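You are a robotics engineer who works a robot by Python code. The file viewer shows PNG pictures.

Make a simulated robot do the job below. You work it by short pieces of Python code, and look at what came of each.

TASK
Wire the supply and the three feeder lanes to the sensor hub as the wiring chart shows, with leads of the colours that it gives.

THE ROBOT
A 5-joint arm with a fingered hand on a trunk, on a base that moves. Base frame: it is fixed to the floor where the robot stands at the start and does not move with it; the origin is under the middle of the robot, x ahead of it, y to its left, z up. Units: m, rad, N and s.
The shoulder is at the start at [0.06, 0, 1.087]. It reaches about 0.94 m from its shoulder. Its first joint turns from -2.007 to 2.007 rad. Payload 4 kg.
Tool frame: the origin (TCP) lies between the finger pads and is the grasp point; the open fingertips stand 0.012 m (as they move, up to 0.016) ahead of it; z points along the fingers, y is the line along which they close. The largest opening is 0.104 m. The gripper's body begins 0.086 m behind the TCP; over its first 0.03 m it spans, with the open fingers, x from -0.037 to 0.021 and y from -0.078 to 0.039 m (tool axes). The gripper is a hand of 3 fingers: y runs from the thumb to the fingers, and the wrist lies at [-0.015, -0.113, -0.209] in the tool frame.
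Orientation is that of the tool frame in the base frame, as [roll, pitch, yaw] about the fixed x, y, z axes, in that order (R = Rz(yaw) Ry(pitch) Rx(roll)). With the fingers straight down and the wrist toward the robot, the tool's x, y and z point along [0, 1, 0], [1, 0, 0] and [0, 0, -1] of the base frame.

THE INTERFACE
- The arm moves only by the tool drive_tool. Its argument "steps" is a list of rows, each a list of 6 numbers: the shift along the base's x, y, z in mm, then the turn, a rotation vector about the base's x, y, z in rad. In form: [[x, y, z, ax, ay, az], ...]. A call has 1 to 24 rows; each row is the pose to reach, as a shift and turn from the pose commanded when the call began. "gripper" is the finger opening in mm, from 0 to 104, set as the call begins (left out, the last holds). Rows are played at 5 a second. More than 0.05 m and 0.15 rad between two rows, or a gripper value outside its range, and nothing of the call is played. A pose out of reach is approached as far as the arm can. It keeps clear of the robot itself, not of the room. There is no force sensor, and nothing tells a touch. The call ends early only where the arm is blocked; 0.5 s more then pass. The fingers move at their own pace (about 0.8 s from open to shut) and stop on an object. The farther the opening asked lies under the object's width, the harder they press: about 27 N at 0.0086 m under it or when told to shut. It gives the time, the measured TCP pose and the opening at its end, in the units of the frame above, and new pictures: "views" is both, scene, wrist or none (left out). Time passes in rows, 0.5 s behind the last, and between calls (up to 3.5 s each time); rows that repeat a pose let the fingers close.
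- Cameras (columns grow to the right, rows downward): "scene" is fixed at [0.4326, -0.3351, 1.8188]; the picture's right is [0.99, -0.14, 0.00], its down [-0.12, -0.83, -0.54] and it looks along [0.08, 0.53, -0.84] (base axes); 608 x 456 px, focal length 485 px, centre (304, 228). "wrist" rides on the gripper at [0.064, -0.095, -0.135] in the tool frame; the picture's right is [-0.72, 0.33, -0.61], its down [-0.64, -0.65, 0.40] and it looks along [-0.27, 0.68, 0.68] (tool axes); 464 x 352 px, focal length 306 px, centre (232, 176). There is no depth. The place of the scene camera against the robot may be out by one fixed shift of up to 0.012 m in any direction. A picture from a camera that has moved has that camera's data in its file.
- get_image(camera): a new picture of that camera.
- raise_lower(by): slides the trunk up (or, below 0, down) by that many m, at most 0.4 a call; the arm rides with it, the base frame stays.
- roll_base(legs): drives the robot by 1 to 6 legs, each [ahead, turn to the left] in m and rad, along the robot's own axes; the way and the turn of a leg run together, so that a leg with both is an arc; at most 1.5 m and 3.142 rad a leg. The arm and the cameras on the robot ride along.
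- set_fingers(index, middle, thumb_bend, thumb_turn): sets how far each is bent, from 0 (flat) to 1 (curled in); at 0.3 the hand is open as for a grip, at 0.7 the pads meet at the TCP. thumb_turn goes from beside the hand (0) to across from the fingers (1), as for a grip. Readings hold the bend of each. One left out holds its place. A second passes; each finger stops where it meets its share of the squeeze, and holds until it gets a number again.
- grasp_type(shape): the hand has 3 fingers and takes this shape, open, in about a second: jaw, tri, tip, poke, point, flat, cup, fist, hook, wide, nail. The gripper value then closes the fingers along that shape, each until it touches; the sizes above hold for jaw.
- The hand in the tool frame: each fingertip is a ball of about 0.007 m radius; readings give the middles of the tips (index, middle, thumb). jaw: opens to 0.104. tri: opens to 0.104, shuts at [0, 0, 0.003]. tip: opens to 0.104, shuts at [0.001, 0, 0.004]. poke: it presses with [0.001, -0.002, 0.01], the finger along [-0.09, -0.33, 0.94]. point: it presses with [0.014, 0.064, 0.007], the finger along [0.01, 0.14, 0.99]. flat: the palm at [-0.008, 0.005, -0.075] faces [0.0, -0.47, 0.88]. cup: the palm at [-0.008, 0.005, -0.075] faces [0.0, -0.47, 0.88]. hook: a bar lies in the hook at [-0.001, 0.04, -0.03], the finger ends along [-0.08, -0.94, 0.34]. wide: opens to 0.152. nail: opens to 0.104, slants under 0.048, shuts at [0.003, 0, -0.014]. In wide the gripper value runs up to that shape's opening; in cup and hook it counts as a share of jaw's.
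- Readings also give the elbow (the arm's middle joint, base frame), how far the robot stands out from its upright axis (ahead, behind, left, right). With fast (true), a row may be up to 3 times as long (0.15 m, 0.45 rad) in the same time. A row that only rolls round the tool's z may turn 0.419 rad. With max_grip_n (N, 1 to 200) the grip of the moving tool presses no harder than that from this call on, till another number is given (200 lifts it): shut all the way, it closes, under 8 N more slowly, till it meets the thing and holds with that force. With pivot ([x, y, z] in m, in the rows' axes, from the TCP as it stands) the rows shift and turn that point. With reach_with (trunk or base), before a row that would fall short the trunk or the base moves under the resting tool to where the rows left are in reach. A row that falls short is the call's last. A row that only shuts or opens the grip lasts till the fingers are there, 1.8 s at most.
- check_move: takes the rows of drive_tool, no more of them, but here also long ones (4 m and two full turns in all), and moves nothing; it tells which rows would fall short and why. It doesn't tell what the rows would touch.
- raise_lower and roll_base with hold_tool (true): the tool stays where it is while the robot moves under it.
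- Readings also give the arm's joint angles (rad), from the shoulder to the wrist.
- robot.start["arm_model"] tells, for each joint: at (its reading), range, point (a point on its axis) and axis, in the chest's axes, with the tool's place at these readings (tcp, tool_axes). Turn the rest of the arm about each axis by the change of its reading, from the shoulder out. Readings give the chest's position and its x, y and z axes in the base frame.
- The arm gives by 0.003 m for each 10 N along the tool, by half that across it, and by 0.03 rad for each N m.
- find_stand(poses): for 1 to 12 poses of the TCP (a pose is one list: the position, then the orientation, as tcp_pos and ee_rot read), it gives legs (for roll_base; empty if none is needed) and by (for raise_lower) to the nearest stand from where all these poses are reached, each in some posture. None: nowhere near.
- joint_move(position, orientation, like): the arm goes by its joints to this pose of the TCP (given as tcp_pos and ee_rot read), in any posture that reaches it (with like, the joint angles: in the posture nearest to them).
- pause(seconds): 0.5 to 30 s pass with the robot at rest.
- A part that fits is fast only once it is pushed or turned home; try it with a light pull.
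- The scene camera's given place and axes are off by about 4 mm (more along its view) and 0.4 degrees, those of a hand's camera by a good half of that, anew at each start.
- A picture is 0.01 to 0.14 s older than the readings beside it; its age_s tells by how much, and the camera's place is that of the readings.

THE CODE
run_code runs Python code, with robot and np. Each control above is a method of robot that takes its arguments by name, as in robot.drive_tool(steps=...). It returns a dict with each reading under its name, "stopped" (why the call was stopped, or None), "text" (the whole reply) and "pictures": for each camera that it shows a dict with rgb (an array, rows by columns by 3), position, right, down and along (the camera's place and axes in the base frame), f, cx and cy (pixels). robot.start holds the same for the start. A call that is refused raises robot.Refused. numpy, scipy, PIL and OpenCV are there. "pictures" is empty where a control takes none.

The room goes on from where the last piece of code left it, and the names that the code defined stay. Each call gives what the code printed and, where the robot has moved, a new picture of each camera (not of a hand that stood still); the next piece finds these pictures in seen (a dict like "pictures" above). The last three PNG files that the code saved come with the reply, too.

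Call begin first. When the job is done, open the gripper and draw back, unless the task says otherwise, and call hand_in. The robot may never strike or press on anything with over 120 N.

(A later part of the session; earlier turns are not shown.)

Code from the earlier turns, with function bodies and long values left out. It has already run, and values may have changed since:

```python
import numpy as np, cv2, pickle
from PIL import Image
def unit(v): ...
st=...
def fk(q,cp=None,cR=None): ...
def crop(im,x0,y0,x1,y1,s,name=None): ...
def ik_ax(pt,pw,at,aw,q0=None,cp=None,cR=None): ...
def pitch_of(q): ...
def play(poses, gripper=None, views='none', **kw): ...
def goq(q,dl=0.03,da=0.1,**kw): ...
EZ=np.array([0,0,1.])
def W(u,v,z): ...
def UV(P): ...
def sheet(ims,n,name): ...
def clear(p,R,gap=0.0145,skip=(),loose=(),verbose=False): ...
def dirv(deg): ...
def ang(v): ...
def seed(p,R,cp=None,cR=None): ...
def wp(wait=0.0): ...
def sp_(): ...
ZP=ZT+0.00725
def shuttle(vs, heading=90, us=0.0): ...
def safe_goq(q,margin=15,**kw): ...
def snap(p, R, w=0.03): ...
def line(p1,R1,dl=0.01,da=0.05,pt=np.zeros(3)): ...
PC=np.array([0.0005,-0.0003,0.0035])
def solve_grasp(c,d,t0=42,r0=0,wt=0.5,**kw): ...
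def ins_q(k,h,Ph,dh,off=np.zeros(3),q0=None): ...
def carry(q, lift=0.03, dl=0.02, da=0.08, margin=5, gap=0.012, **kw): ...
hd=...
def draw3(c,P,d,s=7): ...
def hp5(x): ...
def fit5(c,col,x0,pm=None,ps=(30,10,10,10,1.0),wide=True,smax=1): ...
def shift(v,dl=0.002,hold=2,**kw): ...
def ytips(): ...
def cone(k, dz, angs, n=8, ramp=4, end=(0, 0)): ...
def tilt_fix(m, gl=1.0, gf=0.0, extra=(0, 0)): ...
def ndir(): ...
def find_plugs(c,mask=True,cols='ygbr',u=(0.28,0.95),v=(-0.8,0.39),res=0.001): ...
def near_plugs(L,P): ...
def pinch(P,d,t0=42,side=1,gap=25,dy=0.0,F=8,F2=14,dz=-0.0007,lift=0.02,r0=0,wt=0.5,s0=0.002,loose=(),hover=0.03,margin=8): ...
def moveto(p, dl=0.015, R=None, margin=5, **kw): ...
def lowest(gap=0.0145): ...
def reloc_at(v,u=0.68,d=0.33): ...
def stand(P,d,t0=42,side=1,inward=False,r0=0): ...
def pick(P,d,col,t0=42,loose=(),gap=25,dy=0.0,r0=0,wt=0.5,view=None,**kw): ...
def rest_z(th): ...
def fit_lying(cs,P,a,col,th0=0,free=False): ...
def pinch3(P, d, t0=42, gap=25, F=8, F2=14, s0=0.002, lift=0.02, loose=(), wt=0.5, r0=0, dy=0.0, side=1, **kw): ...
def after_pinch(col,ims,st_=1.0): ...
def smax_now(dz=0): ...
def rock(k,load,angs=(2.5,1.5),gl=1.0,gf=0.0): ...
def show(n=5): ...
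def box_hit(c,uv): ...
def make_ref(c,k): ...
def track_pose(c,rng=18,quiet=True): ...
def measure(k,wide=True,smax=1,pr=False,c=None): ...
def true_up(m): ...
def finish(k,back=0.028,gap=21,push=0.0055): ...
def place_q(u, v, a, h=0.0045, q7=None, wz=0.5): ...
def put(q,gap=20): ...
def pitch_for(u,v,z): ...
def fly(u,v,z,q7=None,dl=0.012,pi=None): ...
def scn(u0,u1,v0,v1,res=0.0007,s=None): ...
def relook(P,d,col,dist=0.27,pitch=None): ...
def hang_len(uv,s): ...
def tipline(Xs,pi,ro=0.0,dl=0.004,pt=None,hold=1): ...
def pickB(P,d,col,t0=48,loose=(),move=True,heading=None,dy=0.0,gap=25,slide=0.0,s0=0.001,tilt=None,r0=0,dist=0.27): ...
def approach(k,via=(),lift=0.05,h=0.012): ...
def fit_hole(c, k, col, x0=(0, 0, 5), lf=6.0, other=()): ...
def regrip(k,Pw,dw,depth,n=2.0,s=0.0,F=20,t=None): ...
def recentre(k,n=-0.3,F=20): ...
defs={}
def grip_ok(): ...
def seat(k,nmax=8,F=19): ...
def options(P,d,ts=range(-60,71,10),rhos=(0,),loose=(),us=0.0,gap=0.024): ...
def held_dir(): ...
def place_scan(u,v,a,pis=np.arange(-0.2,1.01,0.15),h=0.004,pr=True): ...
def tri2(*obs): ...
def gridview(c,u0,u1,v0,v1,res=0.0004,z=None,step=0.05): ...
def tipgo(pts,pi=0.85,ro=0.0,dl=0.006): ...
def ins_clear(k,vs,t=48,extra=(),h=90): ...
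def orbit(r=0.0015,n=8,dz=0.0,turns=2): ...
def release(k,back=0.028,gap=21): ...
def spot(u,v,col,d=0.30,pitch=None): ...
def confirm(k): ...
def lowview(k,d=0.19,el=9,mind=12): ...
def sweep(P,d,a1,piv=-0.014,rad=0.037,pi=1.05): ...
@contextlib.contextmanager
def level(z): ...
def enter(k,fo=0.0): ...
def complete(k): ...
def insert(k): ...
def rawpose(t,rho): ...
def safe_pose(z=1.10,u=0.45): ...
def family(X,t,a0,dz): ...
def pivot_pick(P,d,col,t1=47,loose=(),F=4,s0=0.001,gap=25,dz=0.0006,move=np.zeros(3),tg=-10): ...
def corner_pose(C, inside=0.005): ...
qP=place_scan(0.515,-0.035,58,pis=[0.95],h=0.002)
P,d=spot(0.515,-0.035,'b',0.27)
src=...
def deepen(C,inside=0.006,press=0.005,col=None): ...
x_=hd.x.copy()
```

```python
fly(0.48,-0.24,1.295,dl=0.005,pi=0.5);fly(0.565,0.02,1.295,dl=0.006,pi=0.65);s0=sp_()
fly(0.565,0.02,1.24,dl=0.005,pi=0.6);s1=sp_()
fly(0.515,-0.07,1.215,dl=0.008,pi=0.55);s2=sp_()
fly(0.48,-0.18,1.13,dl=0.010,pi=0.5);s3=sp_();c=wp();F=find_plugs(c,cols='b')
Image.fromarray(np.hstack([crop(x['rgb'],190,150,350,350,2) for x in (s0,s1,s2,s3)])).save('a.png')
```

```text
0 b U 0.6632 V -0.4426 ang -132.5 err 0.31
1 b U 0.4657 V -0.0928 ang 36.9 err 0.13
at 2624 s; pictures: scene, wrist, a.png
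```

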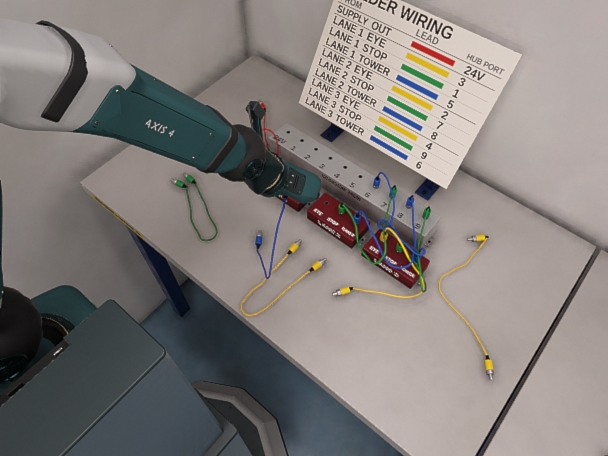

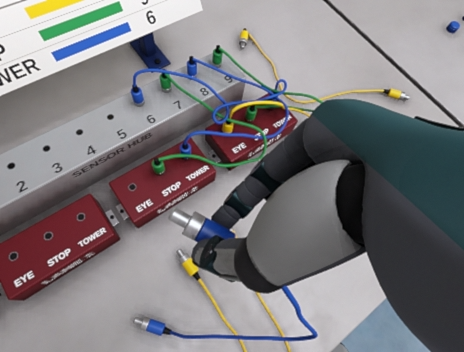

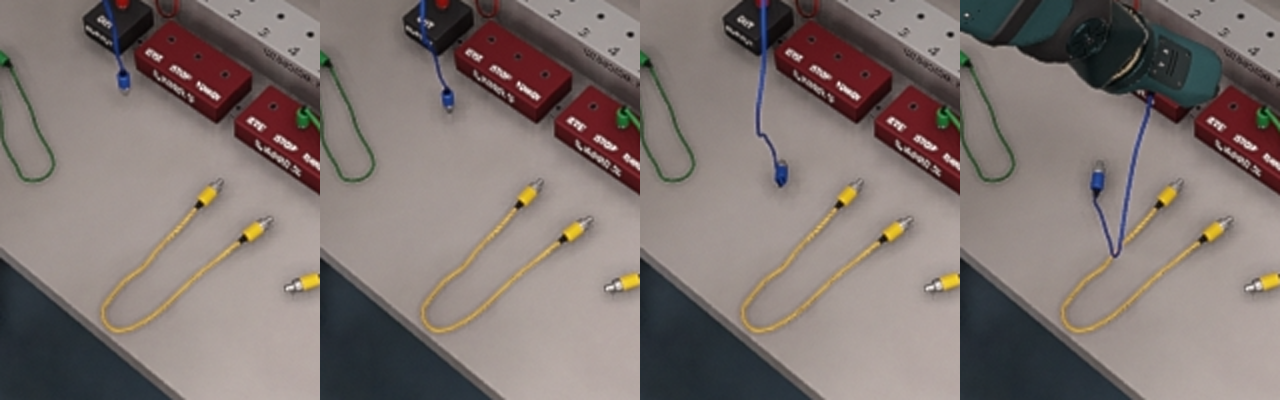

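```python
hd.dt=None;hd.x=x_.copy();hd.P,hd.d=hp5(hd.x)
fly(0.55,-0.21,1.05,dl=0.012,pi=0.7)
m=approach('1T',lift=0.001,via=[(0.60,-0.15,1.02)]);show(1)
```

```text
holes [('1E', [-0.8, 1.5]), ('1S', [-0.3, 1.6]), ('1T', [0.2, 1.8])] dUV [-0.2  0.8 -0.1] rot [ 3.6  3.5 -2.2]
x [44.4 -1.6  1.5  8.4  0.4] sc 16 nh 3| fwd 1.0 left 3.4 up 14.34 | lean 1.1 6.3 | held -0.1
at 2637 s; pictures: scene, wrist, a.png
```

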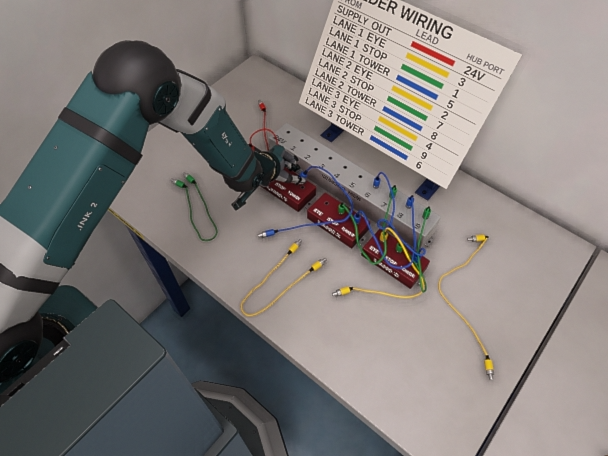

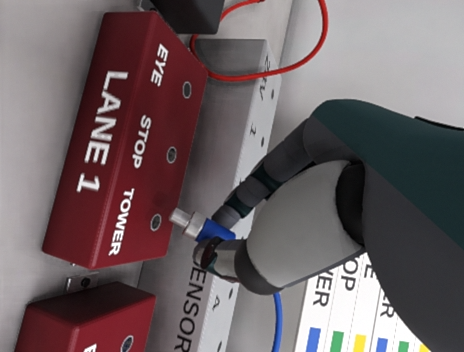

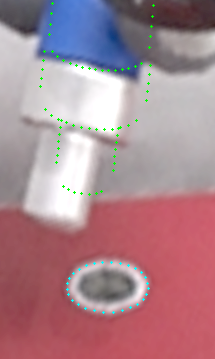

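```python
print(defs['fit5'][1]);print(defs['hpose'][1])
c=hd.m['c'];ims=[];y=ytips()+0.9;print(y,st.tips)
for t in (20,26,32,38,44):
    best=None
    for yaw in (0,8,16):
        x,sc=fit5(c,'b',[t,-1,0,yaw,y],pm=[t,-1,0,3,0.4],ps=[0.5,3,4,15,0.5])
        if best is None or sc>best[1]: best=(x,sc)
    print(np.round(best[0],1),round(best[1],1));ims.append(cv2.resize(draw3(c,*hp5(best[0])),(415,300)))
sheet(ims,3,'a.png')
```

```text
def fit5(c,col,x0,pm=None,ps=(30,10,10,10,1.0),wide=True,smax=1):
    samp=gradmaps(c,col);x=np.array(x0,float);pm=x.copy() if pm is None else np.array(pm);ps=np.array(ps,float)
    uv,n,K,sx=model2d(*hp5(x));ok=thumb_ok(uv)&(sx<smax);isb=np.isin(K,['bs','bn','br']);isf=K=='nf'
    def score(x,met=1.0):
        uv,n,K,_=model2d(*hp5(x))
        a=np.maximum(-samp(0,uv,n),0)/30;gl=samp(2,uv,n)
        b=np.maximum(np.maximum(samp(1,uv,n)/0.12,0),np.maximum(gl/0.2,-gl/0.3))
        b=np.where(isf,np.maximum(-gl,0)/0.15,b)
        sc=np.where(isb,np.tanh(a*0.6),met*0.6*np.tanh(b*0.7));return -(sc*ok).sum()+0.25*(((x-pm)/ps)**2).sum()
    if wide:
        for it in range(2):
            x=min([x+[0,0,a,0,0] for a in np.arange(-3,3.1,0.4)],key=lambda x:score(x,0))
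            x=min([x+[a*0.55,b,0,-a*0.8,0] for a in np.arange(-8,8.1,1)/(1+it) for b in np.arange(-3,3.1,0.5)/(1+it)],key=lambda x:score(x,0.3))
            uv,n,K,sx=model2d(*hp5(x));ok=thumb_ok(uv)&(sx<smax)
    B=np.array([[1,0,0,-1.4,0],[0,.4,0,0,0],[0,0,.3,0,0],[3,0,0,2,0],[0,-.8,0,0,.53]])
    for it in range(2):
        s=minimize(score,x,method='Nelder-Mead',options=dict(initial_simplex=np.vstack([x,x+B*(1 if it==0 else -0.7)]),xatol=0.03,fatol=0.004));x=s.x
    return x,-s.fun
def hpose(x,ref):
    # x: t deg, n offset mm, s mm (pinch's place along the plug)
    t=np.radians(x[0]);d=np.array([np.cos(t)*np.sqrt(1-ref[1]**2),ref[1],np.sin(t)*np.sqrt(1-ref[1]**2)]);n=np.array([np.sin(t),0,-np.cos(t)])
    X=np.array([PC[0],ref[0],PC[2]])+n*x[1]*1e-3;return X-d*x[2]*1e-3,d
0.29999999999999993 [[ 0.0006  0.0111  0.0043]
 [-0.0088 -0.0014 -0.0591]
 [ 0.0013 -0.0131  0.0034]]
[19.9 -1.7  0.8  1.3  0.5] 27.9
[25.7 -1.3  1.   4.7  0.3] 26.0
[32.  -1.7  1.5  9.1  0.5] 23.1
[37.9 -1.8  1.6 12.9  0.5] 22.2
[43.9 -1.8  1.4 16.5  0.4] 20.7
at 2637 s; pictures: a.png
```

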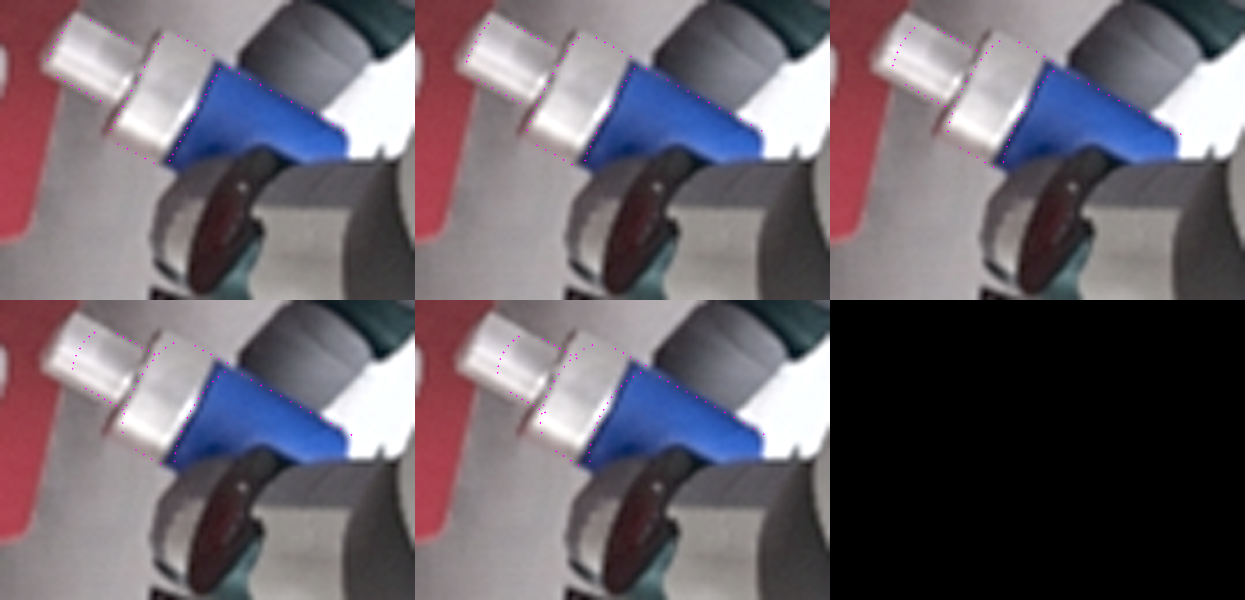

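```python
src='''
def flatten(u,v,z,t1=47,dz=0.0003,a0=45):
    with level(z):
        X=W(u,v,ZP);p,R,a=family(X,t1,a0,dz);path=[family(X,t,a,dz)[:2] for t in (t1+3,t1+6,t1+3,t1,t1-3,t1,t1+2,t1,t1)]
    q,e=seed(p+0.03*EZ,R);assert e<0.001;moveto(st.Cp+0.03*EZ,dl=0.01);carry(q,lift=0.01)
    play(line(p+0.012*EZ,R,dl=0.006));g0=wp();play(line(p,R,dl=0.0015)+path);g1=wp();print('held',st.err[2]);play(line(p+0.02*EZ,R,dl=0.006));g2=wp()
    hd.t=t1;hd.g=(g0,g1,g2);after_pinch(hd.col,[crop(c['rgb'],160,185,280,285,3) for c in hd.g],3.0);print(st.tips[[0,2],1])
'''
open('lib54.py','w').write(src);exec(src)
flatten(0.615,-0.062,0.8966)
```

```text
held 1.0734110302983435
in hand [43.6 -1.7  0.6  4.3  0.4] sc 25 prior t 47.0 y 0.4
[ 0.0113 -0.0131]
at 2651 s; pictures: scene, wrist, a.png
```

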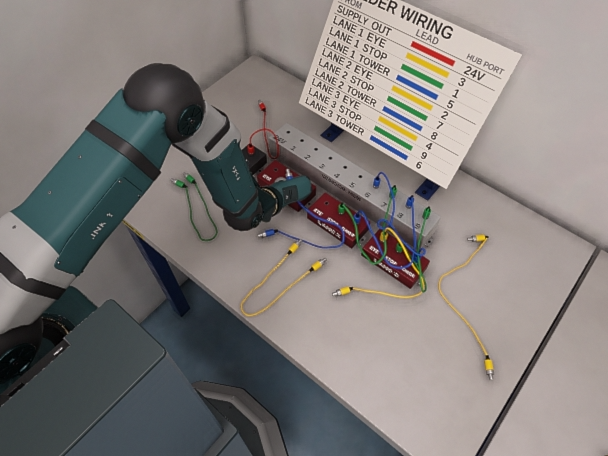

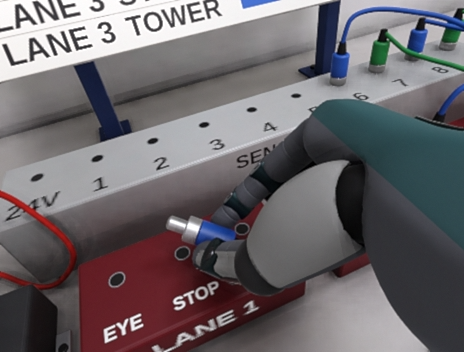

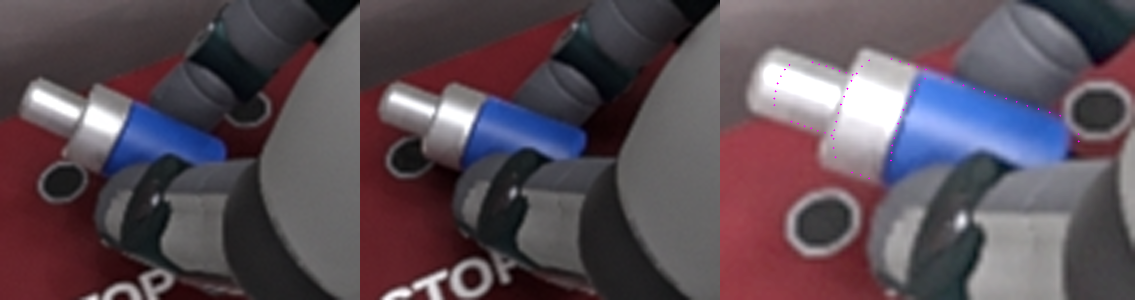

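```python
src='''
def fit_free(c,col,ts=(25,31,37,43,49,55),pr=True):
    y=ytips()+0.9;out=[]
    for t in ts:
        out.append(max([fit5(c,col,[t,-1,hd.x[2],yaw,y],pm=[t,-1,hd.x[2],0,y],ps=[1.5,3,4,10,0.5]) for yaw in (-6,0,6)],key=lambda o:o[1]))
        if pr: print(np.round(out[-1][0],1),round(out[-1][1],1))
    hd.x,hd.sc=max(out,key=lambda o:o[1]);hd.P,hd.d=hp5(hd.x);hd.pm=list(hd.x);hd.ps=[2,3,4,6,0.5];return draw3(c,hd.P,hd.d)
'''
open('lib55.py','w').write(src);exec(src)
with level(0.8966):
    X=W(0.612,-0.066,ZP);path=[family(X,t,45,0.0003)[:2] for t in (47,50,53,56,59,62,64,64,64,60,55,50,47)]
print(min(clear(a,b,0.0145)[1] for a,b in path))
p,R=path[0];play(line(p+0.006*EZ,R,dl=0.006));play(line(p,R,dl=0.002)+path[:9]);play(line(path[8][0]+0.012*EZ,path[8][1],dl=0.004));play(line(p+0.02*EZ,R,dl=0.006,da=0.08)+[(p+0.02*EZ,R)]);c=wp()
Image.fromarray(fit_free(c,'b')).save('a.png');print(st.tips[[0,2],1])
```

```text
(4.7, 'mid', 'L1')
[27.2 -0.8 -0.8 -8.2  0.2] 30.4
[32.6 -0.3 -0.5 -5.  -0. ] 32.6
[35.9  0.1 -0.4 -3.1 -0.1] 32.5
[40.5  0.1 -0.2 -0.4 -0.1] 29.9
[48.6 -0.5  0.1  4.8  0.2] 26.4
[53.8 -0.3 -0.   7.8  0.2] 24.5
[ 0.0108 -0.0132]
at 2657 s; pictures: scene, wrist, a.png
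```

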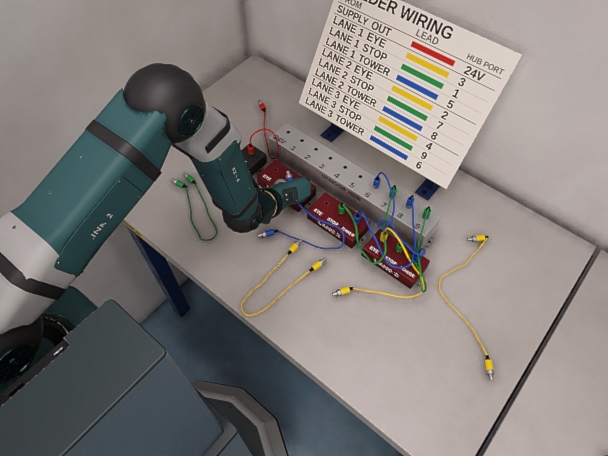

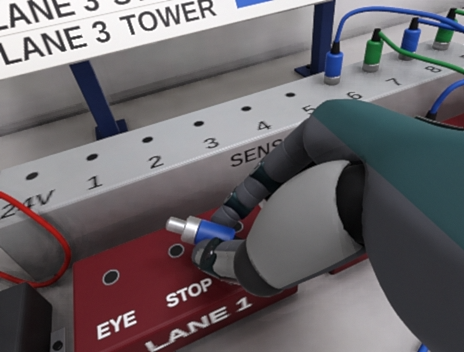

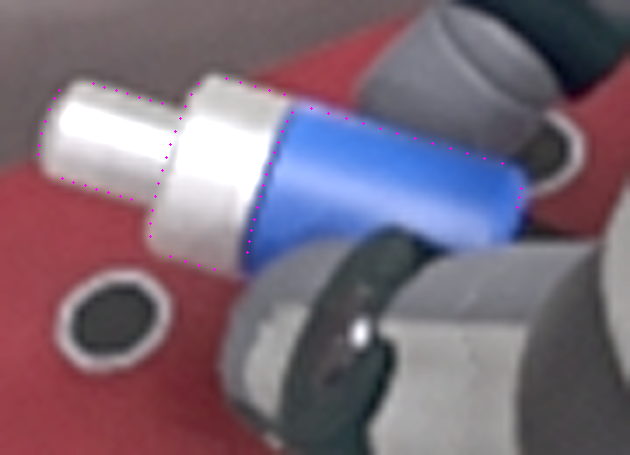

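```python
hd.x[0]=34;hd.x[3]=-4;hd.x[1]=0;hd.P,hd.d=hp5(hd.x);hd.pm=list(hd.x)
print(clear(*fk(ins_q('1T',-0.012,hd.P,hd.d)),0.021))
m=approach('1T',lift=0.04,h=0.014);im=fit_free(m['c'],'b',ts=(22,27,32,37,42));m=measure('1T');Image.fromarray(np.hstack([cv2.resize(im,(496,359)),m['im']])).save('a.png')
```

```text
[(8.8, 'tips', 'L1'), (15.9, 'thumb', 'L1'), (16.5, 'fing', 'L1'), (31.4, 'tips', 'L2'), (32.8, 'tips', 'HUB')]
holes [('1E', [0.2, 1.9]), ('1S', [0.3, 1.6]), ('1T', [0.3, 1.5])] dUV [-0.6  0.8 -0.3] rot [-0.1  0.6  1.4]
x [33.5 -1.1 -0.2 -0.7  0.1] sc 24 nh 3| fwd 1.0 left 1.9 up 14.02 | lean 1.3 3.0 | held -0.3
[24.5 -1.7 -0.7 -5.8  0.4] 21.5
[27.3 -1.2 -0.6 -4.5  0.2] 23.1
[32.7 -1.4 -0.3 -1.   0.3] 23.8
[35.3 -1.1 -0.3  0.3  0.2] 23.1
[41.2 -1.4 -0.3  4.   0.4] 21.1
x [33.1 -1.6 -0.4 -0.9  0.4] sc 24 nh 3| fwd 1.3 left 1.9 up 13.88 | lean 0.9 3.1 | held -0.3
at 2667 s; pictures: scene, wrist, a.png
```

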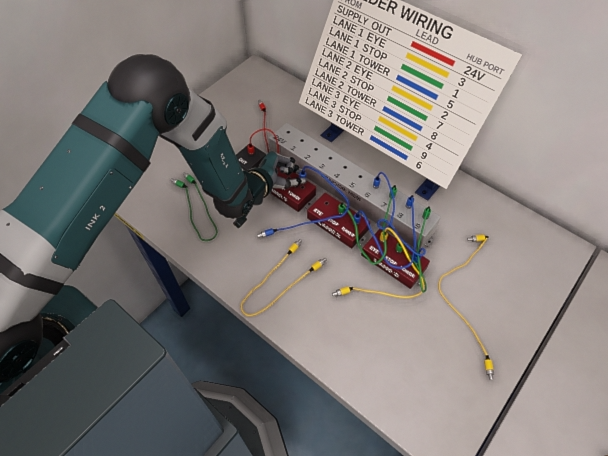

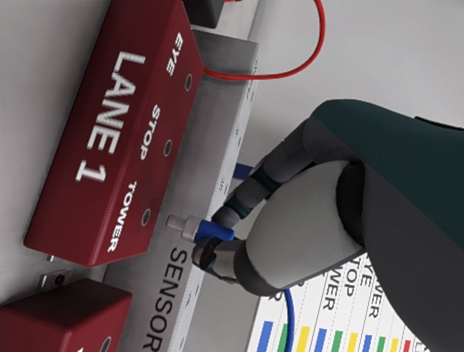

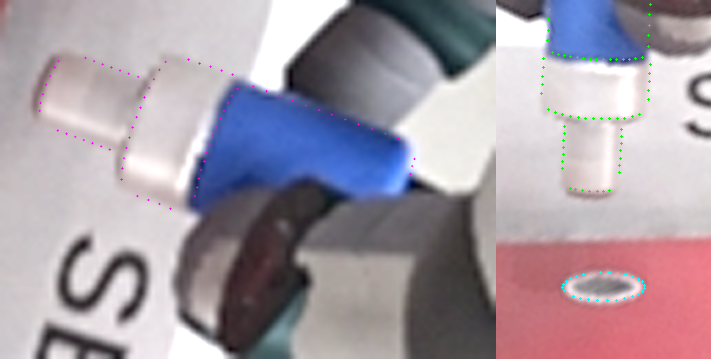

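```python
src='''
def start(k,nmax=6):
    for i in range(nmax):
        u0=true_up(hd.m)
        if u0<-0.0042 or hd.sc<8 or hd.x[1]<-4.0: break
        ld=hd.bias[2]-hd.b0
        if ld<0.0009: shift(-0.0013*EZ,dl=0.001)
        else:
            if u0<-0.0034: break
            tilt_fix(hd.m);cone(k,max(0.0002,0.002-ld),(1.5,))
        m=measure(k,True,0.021);hd.ims.append(m['im']);print('   true up %.2f load %.1f'%(true_up(m)*1e3,(hd.bias[2]-hd.b0)*1e3),st.tips[[0,2],1])
    return true_up(hd.m)<-0.0031 and hd.sc>=8
'''
open('lib56.py','w').write(src);exec(src)
hd.x[0]=32;m=enter('1T')
if true_up(m)<-0.0009 and hd.sc>9: print(start('1T'))
show(6)
```

```text
x [32.7 -1.7 -0.4 -1.2  0.5] sc 26 nh 3| fwd 0.3 left 0.2 up 3.12 | lean -0.5 0.3 | held -0.7
x [32.5 -1.6 -0.4 -0.9  0.4] sc 27 nh 2| fwd -0.3 left 0.2 up 2.21 | lean -0.5 0.5 | held -0.2
x [32.5 -1.7 -0.4 -0.8  0.4] sc 24 nh 30| fwd -0.2 left -0.3 up -0.12 | lean -0.4 0.6 | held 0.8
on the rim: searching
x [32.7 -1.6 -0.6  1.1  0.5] sc 24 nh 30| fwd 0.5 left -0.1 up -1.23 | lean 0.7 2.1 | held -0.1
x [32.6 -1.7 -0.4  0.7  0.5] sc 23 nh 30| fwd 0.3 left -0.1 up -1.50 | lean 0.5 1.8 | held 0.9
true up -1.47 load 1.1 gap 0.0081
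x [32.6 -2.3 -0.2  0.6  0.5] sc 21 nh 30| fwd 0.5 left -0.1 up -2.48 | lean 0.4 -0.1 | held 0.7
   true up -2.43 load 0.9 [ 0.0108 -0.0128]
x [32.5 -1.8  0.5  0.8  0.5] sc 19 nh 30| fwd 0.2 left 0.4 up -2.61 | lean 0.5 0.2 | held 1.1
   true up -2.60 load 1.3 [ 0.0106 -0.0122]
x [32.5 -2.2 -0.1  1.6  0.5] sc 20 nh 30| fwd -0.1 left 0.2 up -4.11 | lean 0.7 0.5 | held 0.9
   true up -4.17 load 1.1 [ 0.0105 -0.0125]
True
at 2682 s; pictures: scene, wrist, a.png
```

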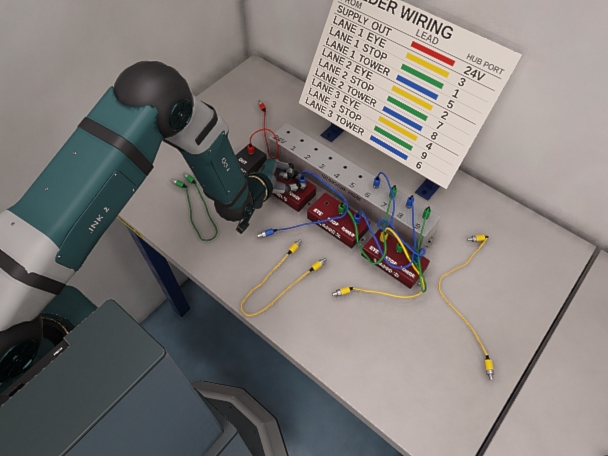

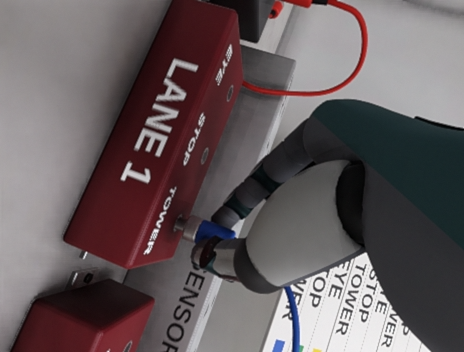

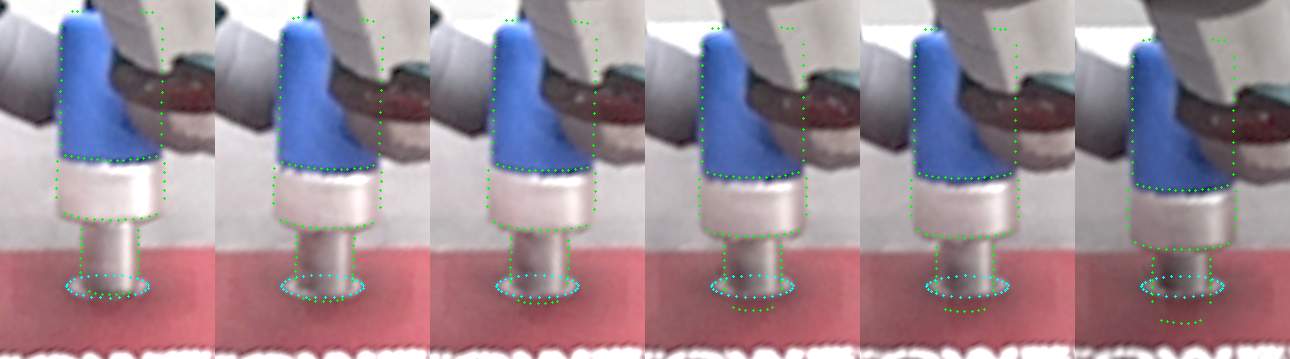

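```python
m=rock('1T',0.002,(1.5,))
if hd.sc>9 and true_up(m)<-0.004: ok=complete('1T')
else: show(3)
```

```text
x [32.2 -1.4  0.4 -0.1  0.3] sc 16 nh 30| fwd -1.2 left -0.1 up -4.88 | lean -0.2 -1.3 | held 1.5
   true up -5.08 load 1.7 nh 30
in hole: top leans fwd 0.5 left 3.5 depth 5.0 off -0.2 sc 31
x [32.6  1.  -0.5  1.3  0.1] sc 23 nh 30| fwd 0.3 left 0.4 up -5.14 | lean 0.6 -2.5 | held 0.3
x [32.9  1.  -0.2  0.5  0.3] sc 23 nh 30| fwd -0.3 left 0.1 up -5.07 | lean 1.0 -0.1 | held 0.1
x [32.8  1.1  0.4  0.3  0.2] sc 22 nh 30| fwd -0.7 left -0.2 up -6.38 | lean 1.0 -0.1 | held 3.3
   true up -6.55 load 3.0 nh 30
x [32.8  0.7  0.6  1.2  0.4] sc 21 nh 30| fwd -0.1 left 0.0 up -8.37 | lean 1.7 0.8 | held 3.2
   true up -8.47 load 2.9 nh 30
x [32.7  0.8  0.7  1.4  0.2] sc 17 nh 30| fwd 1.0 left 0.2 up -10.53 | lean 1.9 0.1 | held 3.0
   true up -10.48 load 2.7 nh 30
seat True
x [32.8  0.4  1.6  2.   0.1] sc 15 nh 30| fwd 1.3 left 0.4 up -10.52 | lean 2.5 0.6 | held 4.9
x [32.6  0.2  2.6  1.8  0.2] sc 9 nh 30| fwd 1.1 left 0.2 up -7.44 | lean 1.9 0.3 | held -0.6
home -10.46, under pull -7.37 (pull 0.9 mm)
x [32.7  0.5  3.4  1.8  0.3] sc 10 nh 30| fwd 0.6 left 0.0 up -7.62 | lean 2.0 0.4 | held 3.3
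NOT HOME
finish False
in hole: top leans fwd -0.1 left 0.9 depth 10.4 off -0.2 sc 28
x [33.   2.3 -0.1  1.1 -0.7] sc 17 nh 30| fwd -1.2 left -0.2 up -10.45 | lean 1.3 -0.2 | held 0.8
x [33.1  2.2 -0.2  0.6 -0.7] sc 16 nh 30| fwd -0.5 left 0.2 up -10.62 | lean 1.2 -0.1 | held 0.6
x [33.2  1.8  1.9 -0.5 -0.6] sc 17 nh 30| fwd -0.5 left -0.3 up -10.32 | lean 1.0 -0.9 | held 4.5
   true up -10.45 load 3.7 nh 30
x [33.2  2.1  2.4 -1.1 -0.7] sc 18 nh 30| fwd -1.3 left -0.2 up -10.50 | lean 0.5 -0.3 | held 6.6
   true up -10.73 load 5.8 nh 30
x [33.2  1.6  4.1 -1.9 -0.6] sc 15 nh 30| fwd -1.5 left -0.6 up -10.16 | lean 0.4 -0.5 | held 6.9
   true up -10.39 load 6.1 nh 30
x [33.2  1.9  1.9 -0.7 -0.7] sc 16 nh 30| fwd -1.2 left 0.2 up -10.42 | lean 0.6 0.2 | held -0.3
x [33.1  1.7  3.2 -0.6 -0.7] sc 14 nh 30| fwd -0.9 left 0.0 up -10.43 | lean 0.9 0.2 | held 4.5
[-10.45 -10.73 -10.39] under pull -10.63 (1.1) after -10.62
confirm False
at 2733 s; pictures: scene, wrist, a.png
```

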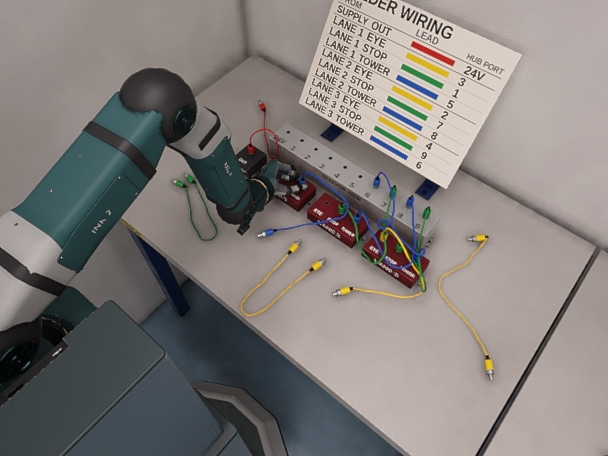

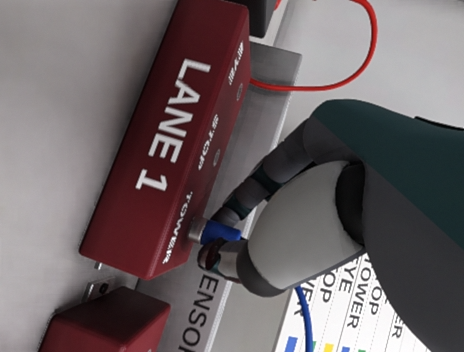

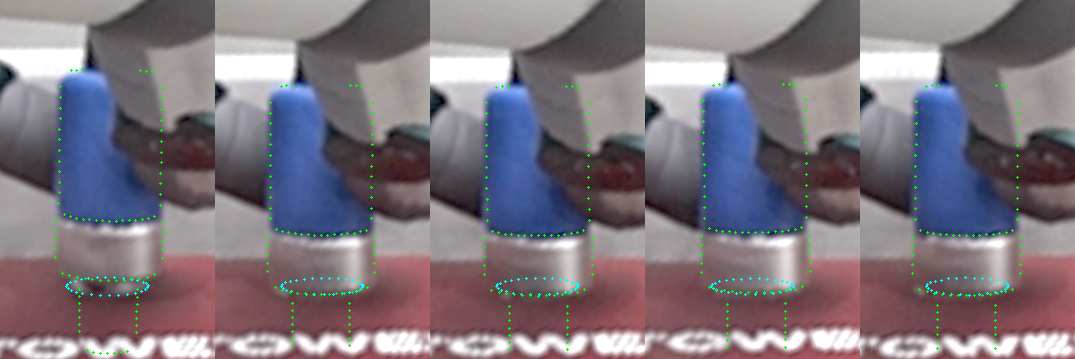

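```python
src=defs['finish'][1].replace("m=measure(k,False,0.018)","m=measure(k,True,0.018)").replace("u1<-0.0102 and u2<u1+0.0007 and u3<-0.0102","u1<-0.0102 and u2<u1+0.0007 and u3<-0.0099 and abs(u1-u0)<0.0006 or u1<-0.0108 and u2<u1+0.0007 and u3<-0.0104").replace("    cone(k,max(","    u0=true_up(hd.m);cone(k,max(",1)
src+='\n'+open('lib43.py').read().replace("abs(U[-1]-U[-2])<0.0003 and","U[-1]>U[-2]-0.0003 and")
src+='''
def insert(k):
    m=enter(k)
    if not(true_up(m)<-0.0009 and hd.sc>9): print('NOT ENTERED');show(4);return False
    if not start(k): print('SHALLOW');show(6);return False
    if true_up(hd.m)>-0.0042 and hd.x[1]>-3: rock(k,0.002,(1.5,))
    return complete(k)
'''
open('lib57.py','w').write(src);exec(src)
release('1T');P,d=spot(0.49,-0.10,'b',0.30);Image.fromarray(gridview(hd.ct,0.42,0.68,-0.27,0.0,res=0.0004)).save('a.png');options(P,unit(d*[1,1,0]),ts=range(-60,11,10))
```

```text
0 b U 0.4990 V -0.0944 ang 151.2 err 0.11
side 1 t -60 rho 0 r 12 vs -0.171 [ 1.35  1.3   2.06 -1.38 -1.24] [(1.3, 'cam', 'table'), (3.1, 'fing', 'table')]
side 1 t -50 rho 0 r 16 vs -0.207 [ 1.29  1.21  2.06 -1.16 -1.1 ] [(5.2, 'fing', 'table'), (8.9, 'thumb', 'table')]
side 1 t -40 rho 0 r 21 vs -0.260 [ 1.2   1.14  2.01 -0.92 -0.95] [(7.1, 'fing', 'table'), (11.6, 'thumb', 'table')]
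side 1 t -30 rho 0 r 28 vs -0.339 [ 1.08  1.11  1.89 -0.66 -0.77] [(8.7, 'fing', 'table'), (13.7, 'thumb', 'table')]
side 1 t -20 rho 0 r 37 vs -0.460 [ 0.92  1.16  1.61 -0.34 -0.54] [(9.9, 'fing', 'table'), (15.4, 'thumb', 'table')]
side 1 t -10 rho 0 r 48 vs -0.660 [ 0.72  1.49  0.76  0.22 -0.29] [(10.8, 'fing', 'table'), (16.4, 'thumb', 'table')]
at 2743 s; pictures: scene, wrist, a.png
```

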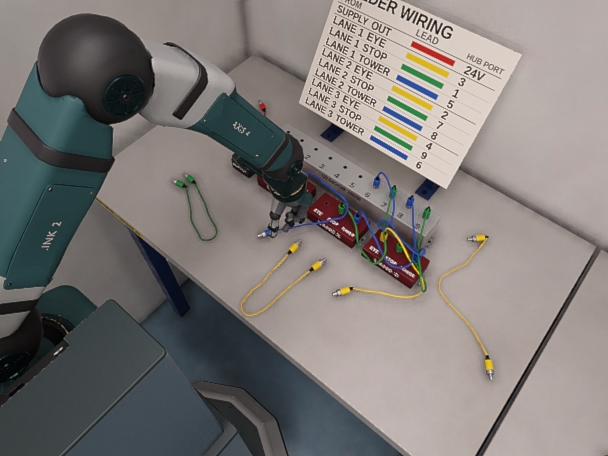

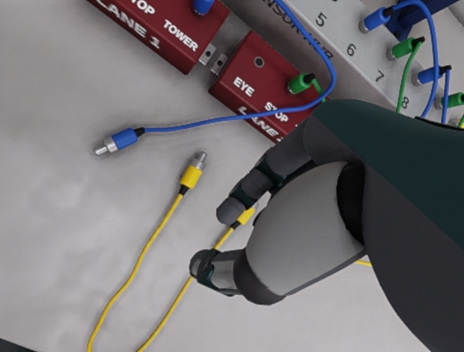

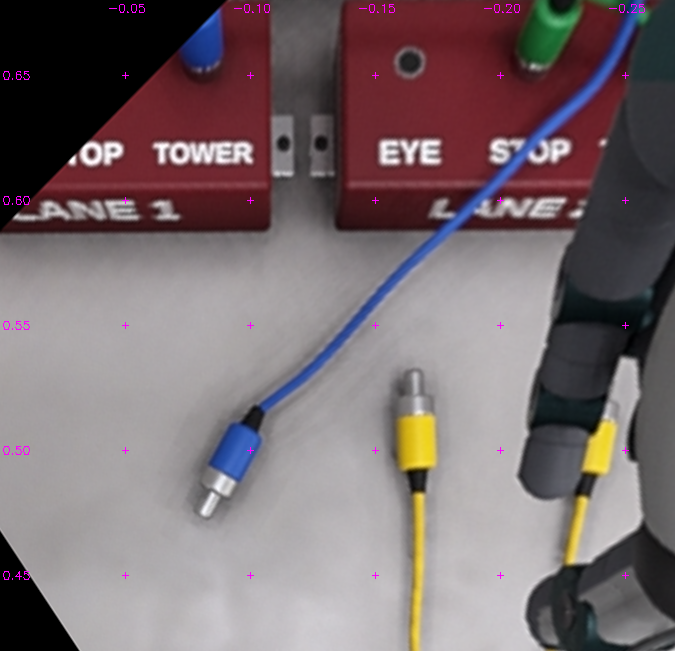

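```python
src='''
def turn(P,d,col,u,v,a,t0=0,side=1,loose=(),pis=(-0.2,-0.05,0.1,0.25,0.4,0.55),hop=0.015,gap=25):
    P,d,cA=relook(P,d,col);d=unit(d*[1,1,0]);P=P*[1,1,0]+ZP*EZ
    ims=pinch(P,d,t0=t0,side=side,gap=gap,wt=0.1,F2=16,s0=0.001,loose=loose);hd.dt=st.CR.T@d
    sep=st.tips[0][1]-st.tips[2][1]
    if not 0.019<sep<0.028: Image.fromarray(np.hstack(ims)).save('a.png');print('BAD GRIP',sep);return None,None
    qP=place_scan(u,v,a,pis=pis,h=0.0015);print(np.round(qP,2));p,R=fk(qP)
    if hop>0.02: moveto(st.Cp*[1,1,0]+EZ*(p[2]+hop),dl=0.01)
    moveto(p+hop*EZ,dl=0.006,R=(pitch_of(qP),qP[4]),margin=2);goq(qP,dl=0.004);c0=wp()
    play([(st.Cp,st.CR)]*4,gripper=25);moveto(st.Cp+0.07*EZ,dl=0.010,margin=-5);hd.dt=None
    P,d=spot(u,v,col,0.27);Image.fromarray(gridview(hd.ct,u-0.08,u+0.10,v-0.12,v+0.10,res=0.0004)).save('a.png');return P,d
'''
open('lib58.py','w').write(src);exec(src)
safe_pose();shuttle(-0.32,90);reloc_at(-0.05)
LO=[(W(0.5017,-0.165,ZP),dirv(2))]
P,d=turn(P,d,'b',0.527,-0.088,45,t0=-32,loose=LO)
```

```text
shoulder [ 0.0044 -0.3201  1.2869] heading 89.3
reloc holes [['H0', 'H1', 'H2', 'H3', '1E', '1S', '2E']] shift UV [0.3991 0.4871 0.097 ] rot [-0.9135  1.3427 -0.7888] cost 2.3
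relook U 0.4981 V -0.0937 ang 152.2 tilt -3.0 err 0.11
t,rho [-32.7  -0. ] q [ 1.1   1.11  1.94 -0.74 -0.82] e 0.0000 [(-0.7, 'tips', 'table'), (8.3, 'fing', 'table'), (13.2, 'thumb', 'table')]
fingers stalled at 16.0
closed gap 10.9 held up 1.6 0.7 [ 0.0015  0.0147  0.0046  0.0006 -0.0095  0.0016]
lifted gap 9.2 [-0.001   0.015   0.0038  0.0001 -0.0099  0.0027]
pi -0.20 q7 0.80 ang 42 tilt -15 centre up 13.7 plug gap 13.8 [(-5.6, 'fing', 'L1'), (1.5, 'tips', 'table')]
pi -0.05 q7 0.80 ang 43 tilt -23 centre up 12.5 plug gap 10.0 [(0.1, 'fing', 'L1'), (1.5, 'tips', 'table')]
pi 0.10 q7 0.85 ang 41 tilt -31 centre up 11.1 plug gap 6.1 [(1.5, 'tips', 'table'), (5.9, 'fing', 'L1')]
pi 0.25 q7 0.85 ang 44 tilt -39 centre up 9.5 plug gap 2.2 [(1.5, 'tips', 'table'), (8.3, 'fing', 'table')]
pi 0.40 q7 0.90 ang 43 tilt -47 centre up 10.4 plug gap 1.0 [(4.0, 'tips', 'table'), (11.8, 'fing', 'table')]
pi 0.55 q7 0.95 ang 43 tilt -56 centre up 12.2 plug gap 1.0 [(7.4, 'tips', 'table'), (15.9, 'fing', 'table')]
[1.21 1.11 1.53 0.26 0.85]
0 b U 0.5254 V -0.0834 ang 58.5 err 0.11
at 2778 s; pictures: scene, wrist, a.png
```

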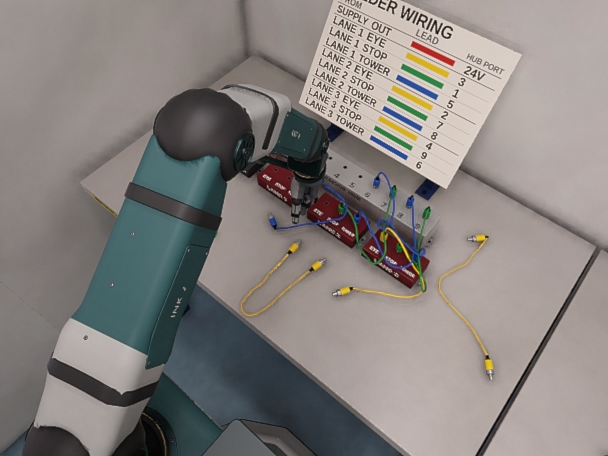

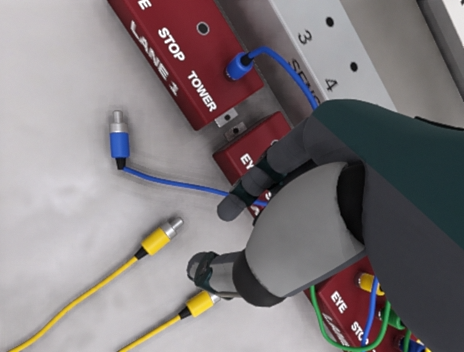

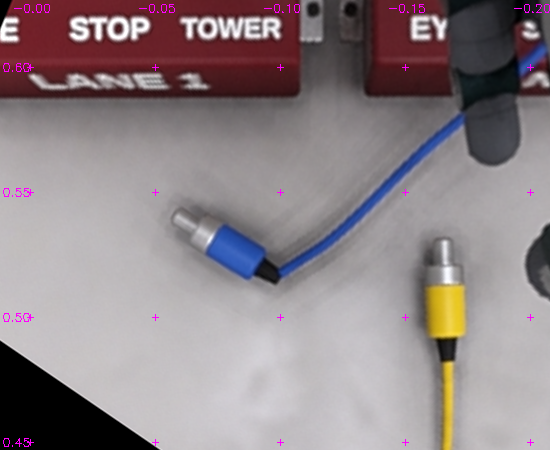

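```python
hd.rv=-0.05;pickB(P,d,'b',s0=0.0005,loose=LO)
if -3.2<hd.x[1]<0 and 0.021<st.tips[0][1]-st.tips[2][1]<0.027: deepen(np.array([0.591,-0.106,0.8966]),press=0.006)
```

```text
r 13 stand -0.246
shoulder [ 0.0047 -0.2449  1.2844] heading 89.5
reloc holes [['H0', 'H1', 'H2', 'H3', 'H4', '1E', '1S', '2E']] shift UV [-1.051  -0.3552  1.2228] rot [ 0.4879  2.5183 -2.5309] cost 4.4
relook U 0.5257 V -0.0818 ang 59.6 tilt -12.1 err 0.12
two views [-0.4 -1.1 -0.5] ang 59.0 tilt -2.5 err 0.15
t,rho [47.1  0.2] q [ 1.33  1.25  1.96 -1.07  1.06] e 0.0000 [(-0.7, 'tips', 'table'), (8.4, 'fing', 'table'), (10.7, 'thumb', 'table')]
fingers stalled at 17.8
fingers stalled at 15.6
closed gap 3.6 held up 0.0 0.6 [ 0.0054  0.0075  0.0051  0.0009 -0.0151  0.0026]
lifted gap 3.1 [ 0.0014  0.0055  0.0041 -0.001  -0.0132  0.0031]
in hand [47.5 -6.2  0.5 -8.  -2.7] sc 15 prior t 47.1 y -2.5
at 2806 s; pictures: scene, wrist, a.png
```

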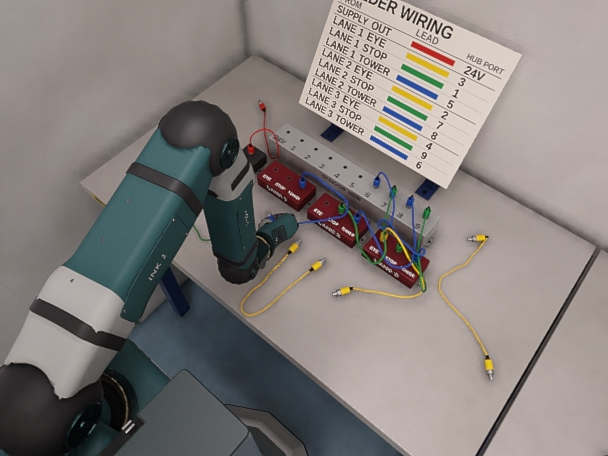

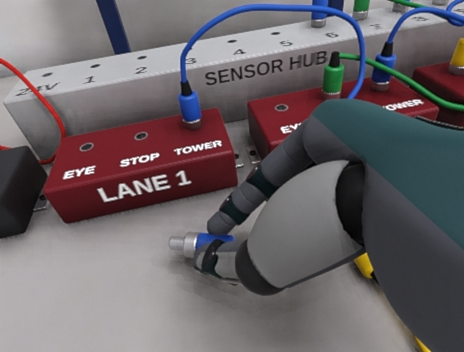

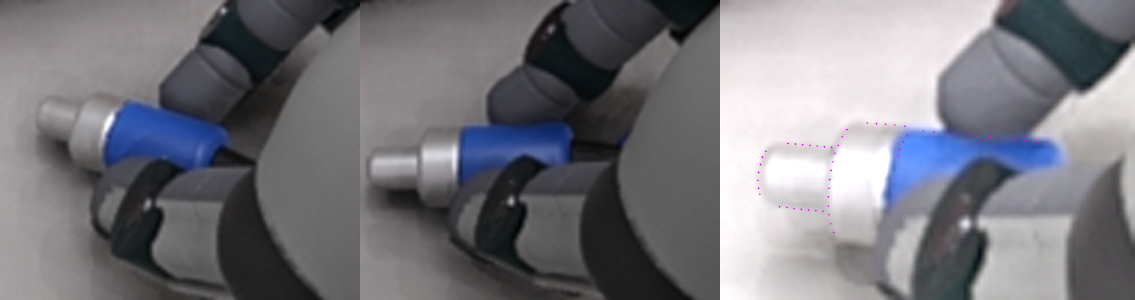

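```python
moveto(st.Cp-0.0175*EZ,dl=0.005,margin=-5);play([(st.Cp,st.CR)]*4,gripper=30);print(st.gap,st.tips[[0,2],1]);moveto(st.Cp+0.07*EZ,dl=0.010,margin=-5)
play([(st.Cp,st.CR)]*3,gripper=25,max_grip_n=20);print(st.gap,st.tips[[0,2],1])
play([(st.Cp,st.CR)]*3,gripper=25);print(st.gap,st.tips[[0,2],1])
play([(st.Cp,st.CR)]*3,gripper=25);print(st.gap,st.tips[[0,2],1])
P,d=spot(0.527,-0.085,'b',0.27);print(st.gap,st.tips[[0,2],1])
```

```text
0.0312 [ 0.0223 -0.0228]
0.0217 [ 0.019  -0.0199]
0.0236 [ 0.019  -0.0199]
0.0236 [ 0.019  -0.0199]
0 b U 0.5278 V -0.0826 ang 83.2 err 0.12
0.0236 [ 0.019  -0.0199]
at 2818 s; pictures: scene, wrist
```

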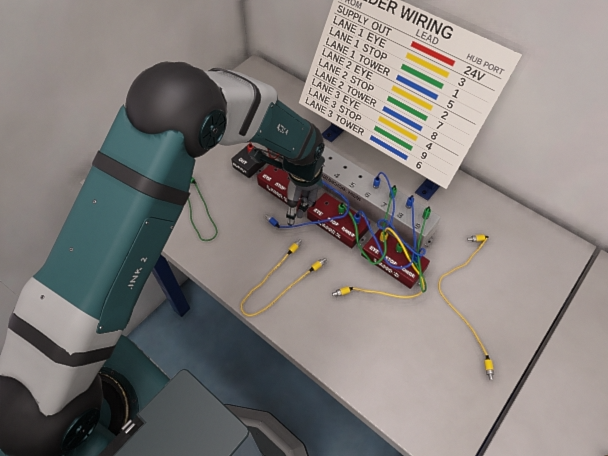

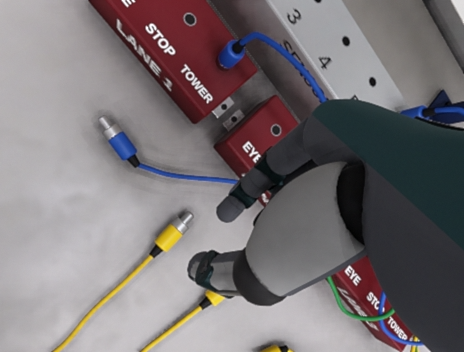

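```python
src='''
def sep(): return (st.tips[0][1]-st.tips[2][1])*1e3
def pinch(P,d,t0=42,side=1,gap=25,dy=0.0,F=8,F2=14,dz=-0.0007,lift=0.02,r0=0,wt=0.5,s0=0.002,loose=(),hover=0.03,margin=8,slide=0.0):
    p,R,x=solve_grasp(P,d,t0=t0,r0=r0,wt=wt,dz=dz+0.0004,side=side,s0=s0);q,e=seed(p,R)
    print('t,rho',np.round(x,1),'q',np.round(q,2),'e %.4f'%e,clear(p,R,gap*1e-3,loose=loose)[:3]);assert e<0.001
    o=R[:,1]*[1,1,0]*dy+slide*d
    qa,e=snap(p+o+hover*EZ,R);qb,e=snap(p+o+(hover+0.03)*EZ,R)
    if np.linalg.norm(st.Cp-p)>0.1: safe_goq(qb,margin=margin,dl=0.04,da=0.13)
    safe_goq(qa,margin=margin,gripper=gap+7);play([(st.Cp,st.CR)]*3,gripper=gap+1,max_grip_n=20);S=[sep()]
    play(line(p+o+0.004*EZ,R,dl=0.005));S.append(sep())
    if o.any(): play(line(p+0.003*EZ,R,dl=0.003))
    play(line(p,R,dl=0.0015)+[(p,R)]*2);e0=st.err[2];S.append(sep());g0=wp()
    play([(p,R)]*8,gripper=0,max_grip_n=F+2);S.append(sep())
    for i in range(2):
        if sep()<29: break
        print('fingers stalled at %.1f'%sep());play([(p+0.003*EZ,R)]*4,gripper=gap+4);play([(p+0.0003*EZ,R)]*2);play([(p+0.0003*EZ,R)]*8,gripper=0,max_grip_n=14)
    g1=wp();print('sep',np.round(S,1),'held up %.1f %.1f'%(e0,st.err[2]))
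    P1=line(p+lift*EZ,R,dl=0.005);play(P1);play([P1[-1]]*3,gripper=0,max_grip_n=F2);g2=wp();print('lifted sep %.1f'%sep())
    hd.t=x[0];hd.side=side;hd.g=(g0,g1,g2)
    return [crop(c['rgb'],160,185,280,285,3) for c in (g0,g1,g2)]
'''
open('lib59.py','w').write(src);exec(src)
hd.rv=-0.05;pickB(P,d,'b',s0=0.0005,loose=LO,t0=46)
```

```text
r 37 stand -0.528
shoulder [ 0.0018 -0.5291  1.2854] heading 89.5
reloc holes [['H0', 'H1', 'H2', 'H3', '1E', '1S', '2E']] shift UV [ 0.2094 -0.4786 -0.6053] rot [ 0.1712  1.6139 -2.5764] cost 3.7
relook U 0.5265 V -0.0826 ang 85.7 tilt -10.7 err 0.12
two views [ 0.2  0.1 -1.1] ang 85.4 tilt -5.2 err 0.13
t,rho [42.9  0.7] q [ 0.92  1.33  1.45 -0.6   0.99] e 0.0000 [(-0.4, 'tips', 'table'), (9.7, 'fing', 'table'), (11.9, 'thumb', 'table')]
sep [42.1 42.1 40.5 22.4] held up 1.5 1.3
lifted sep 24.3
in hand [43.9 -2.1  1.2 -3.  -0.9] sc 21 prior t 42.9 y -1.1
at 2842 s; pictures: scene, wrist, a.png
```

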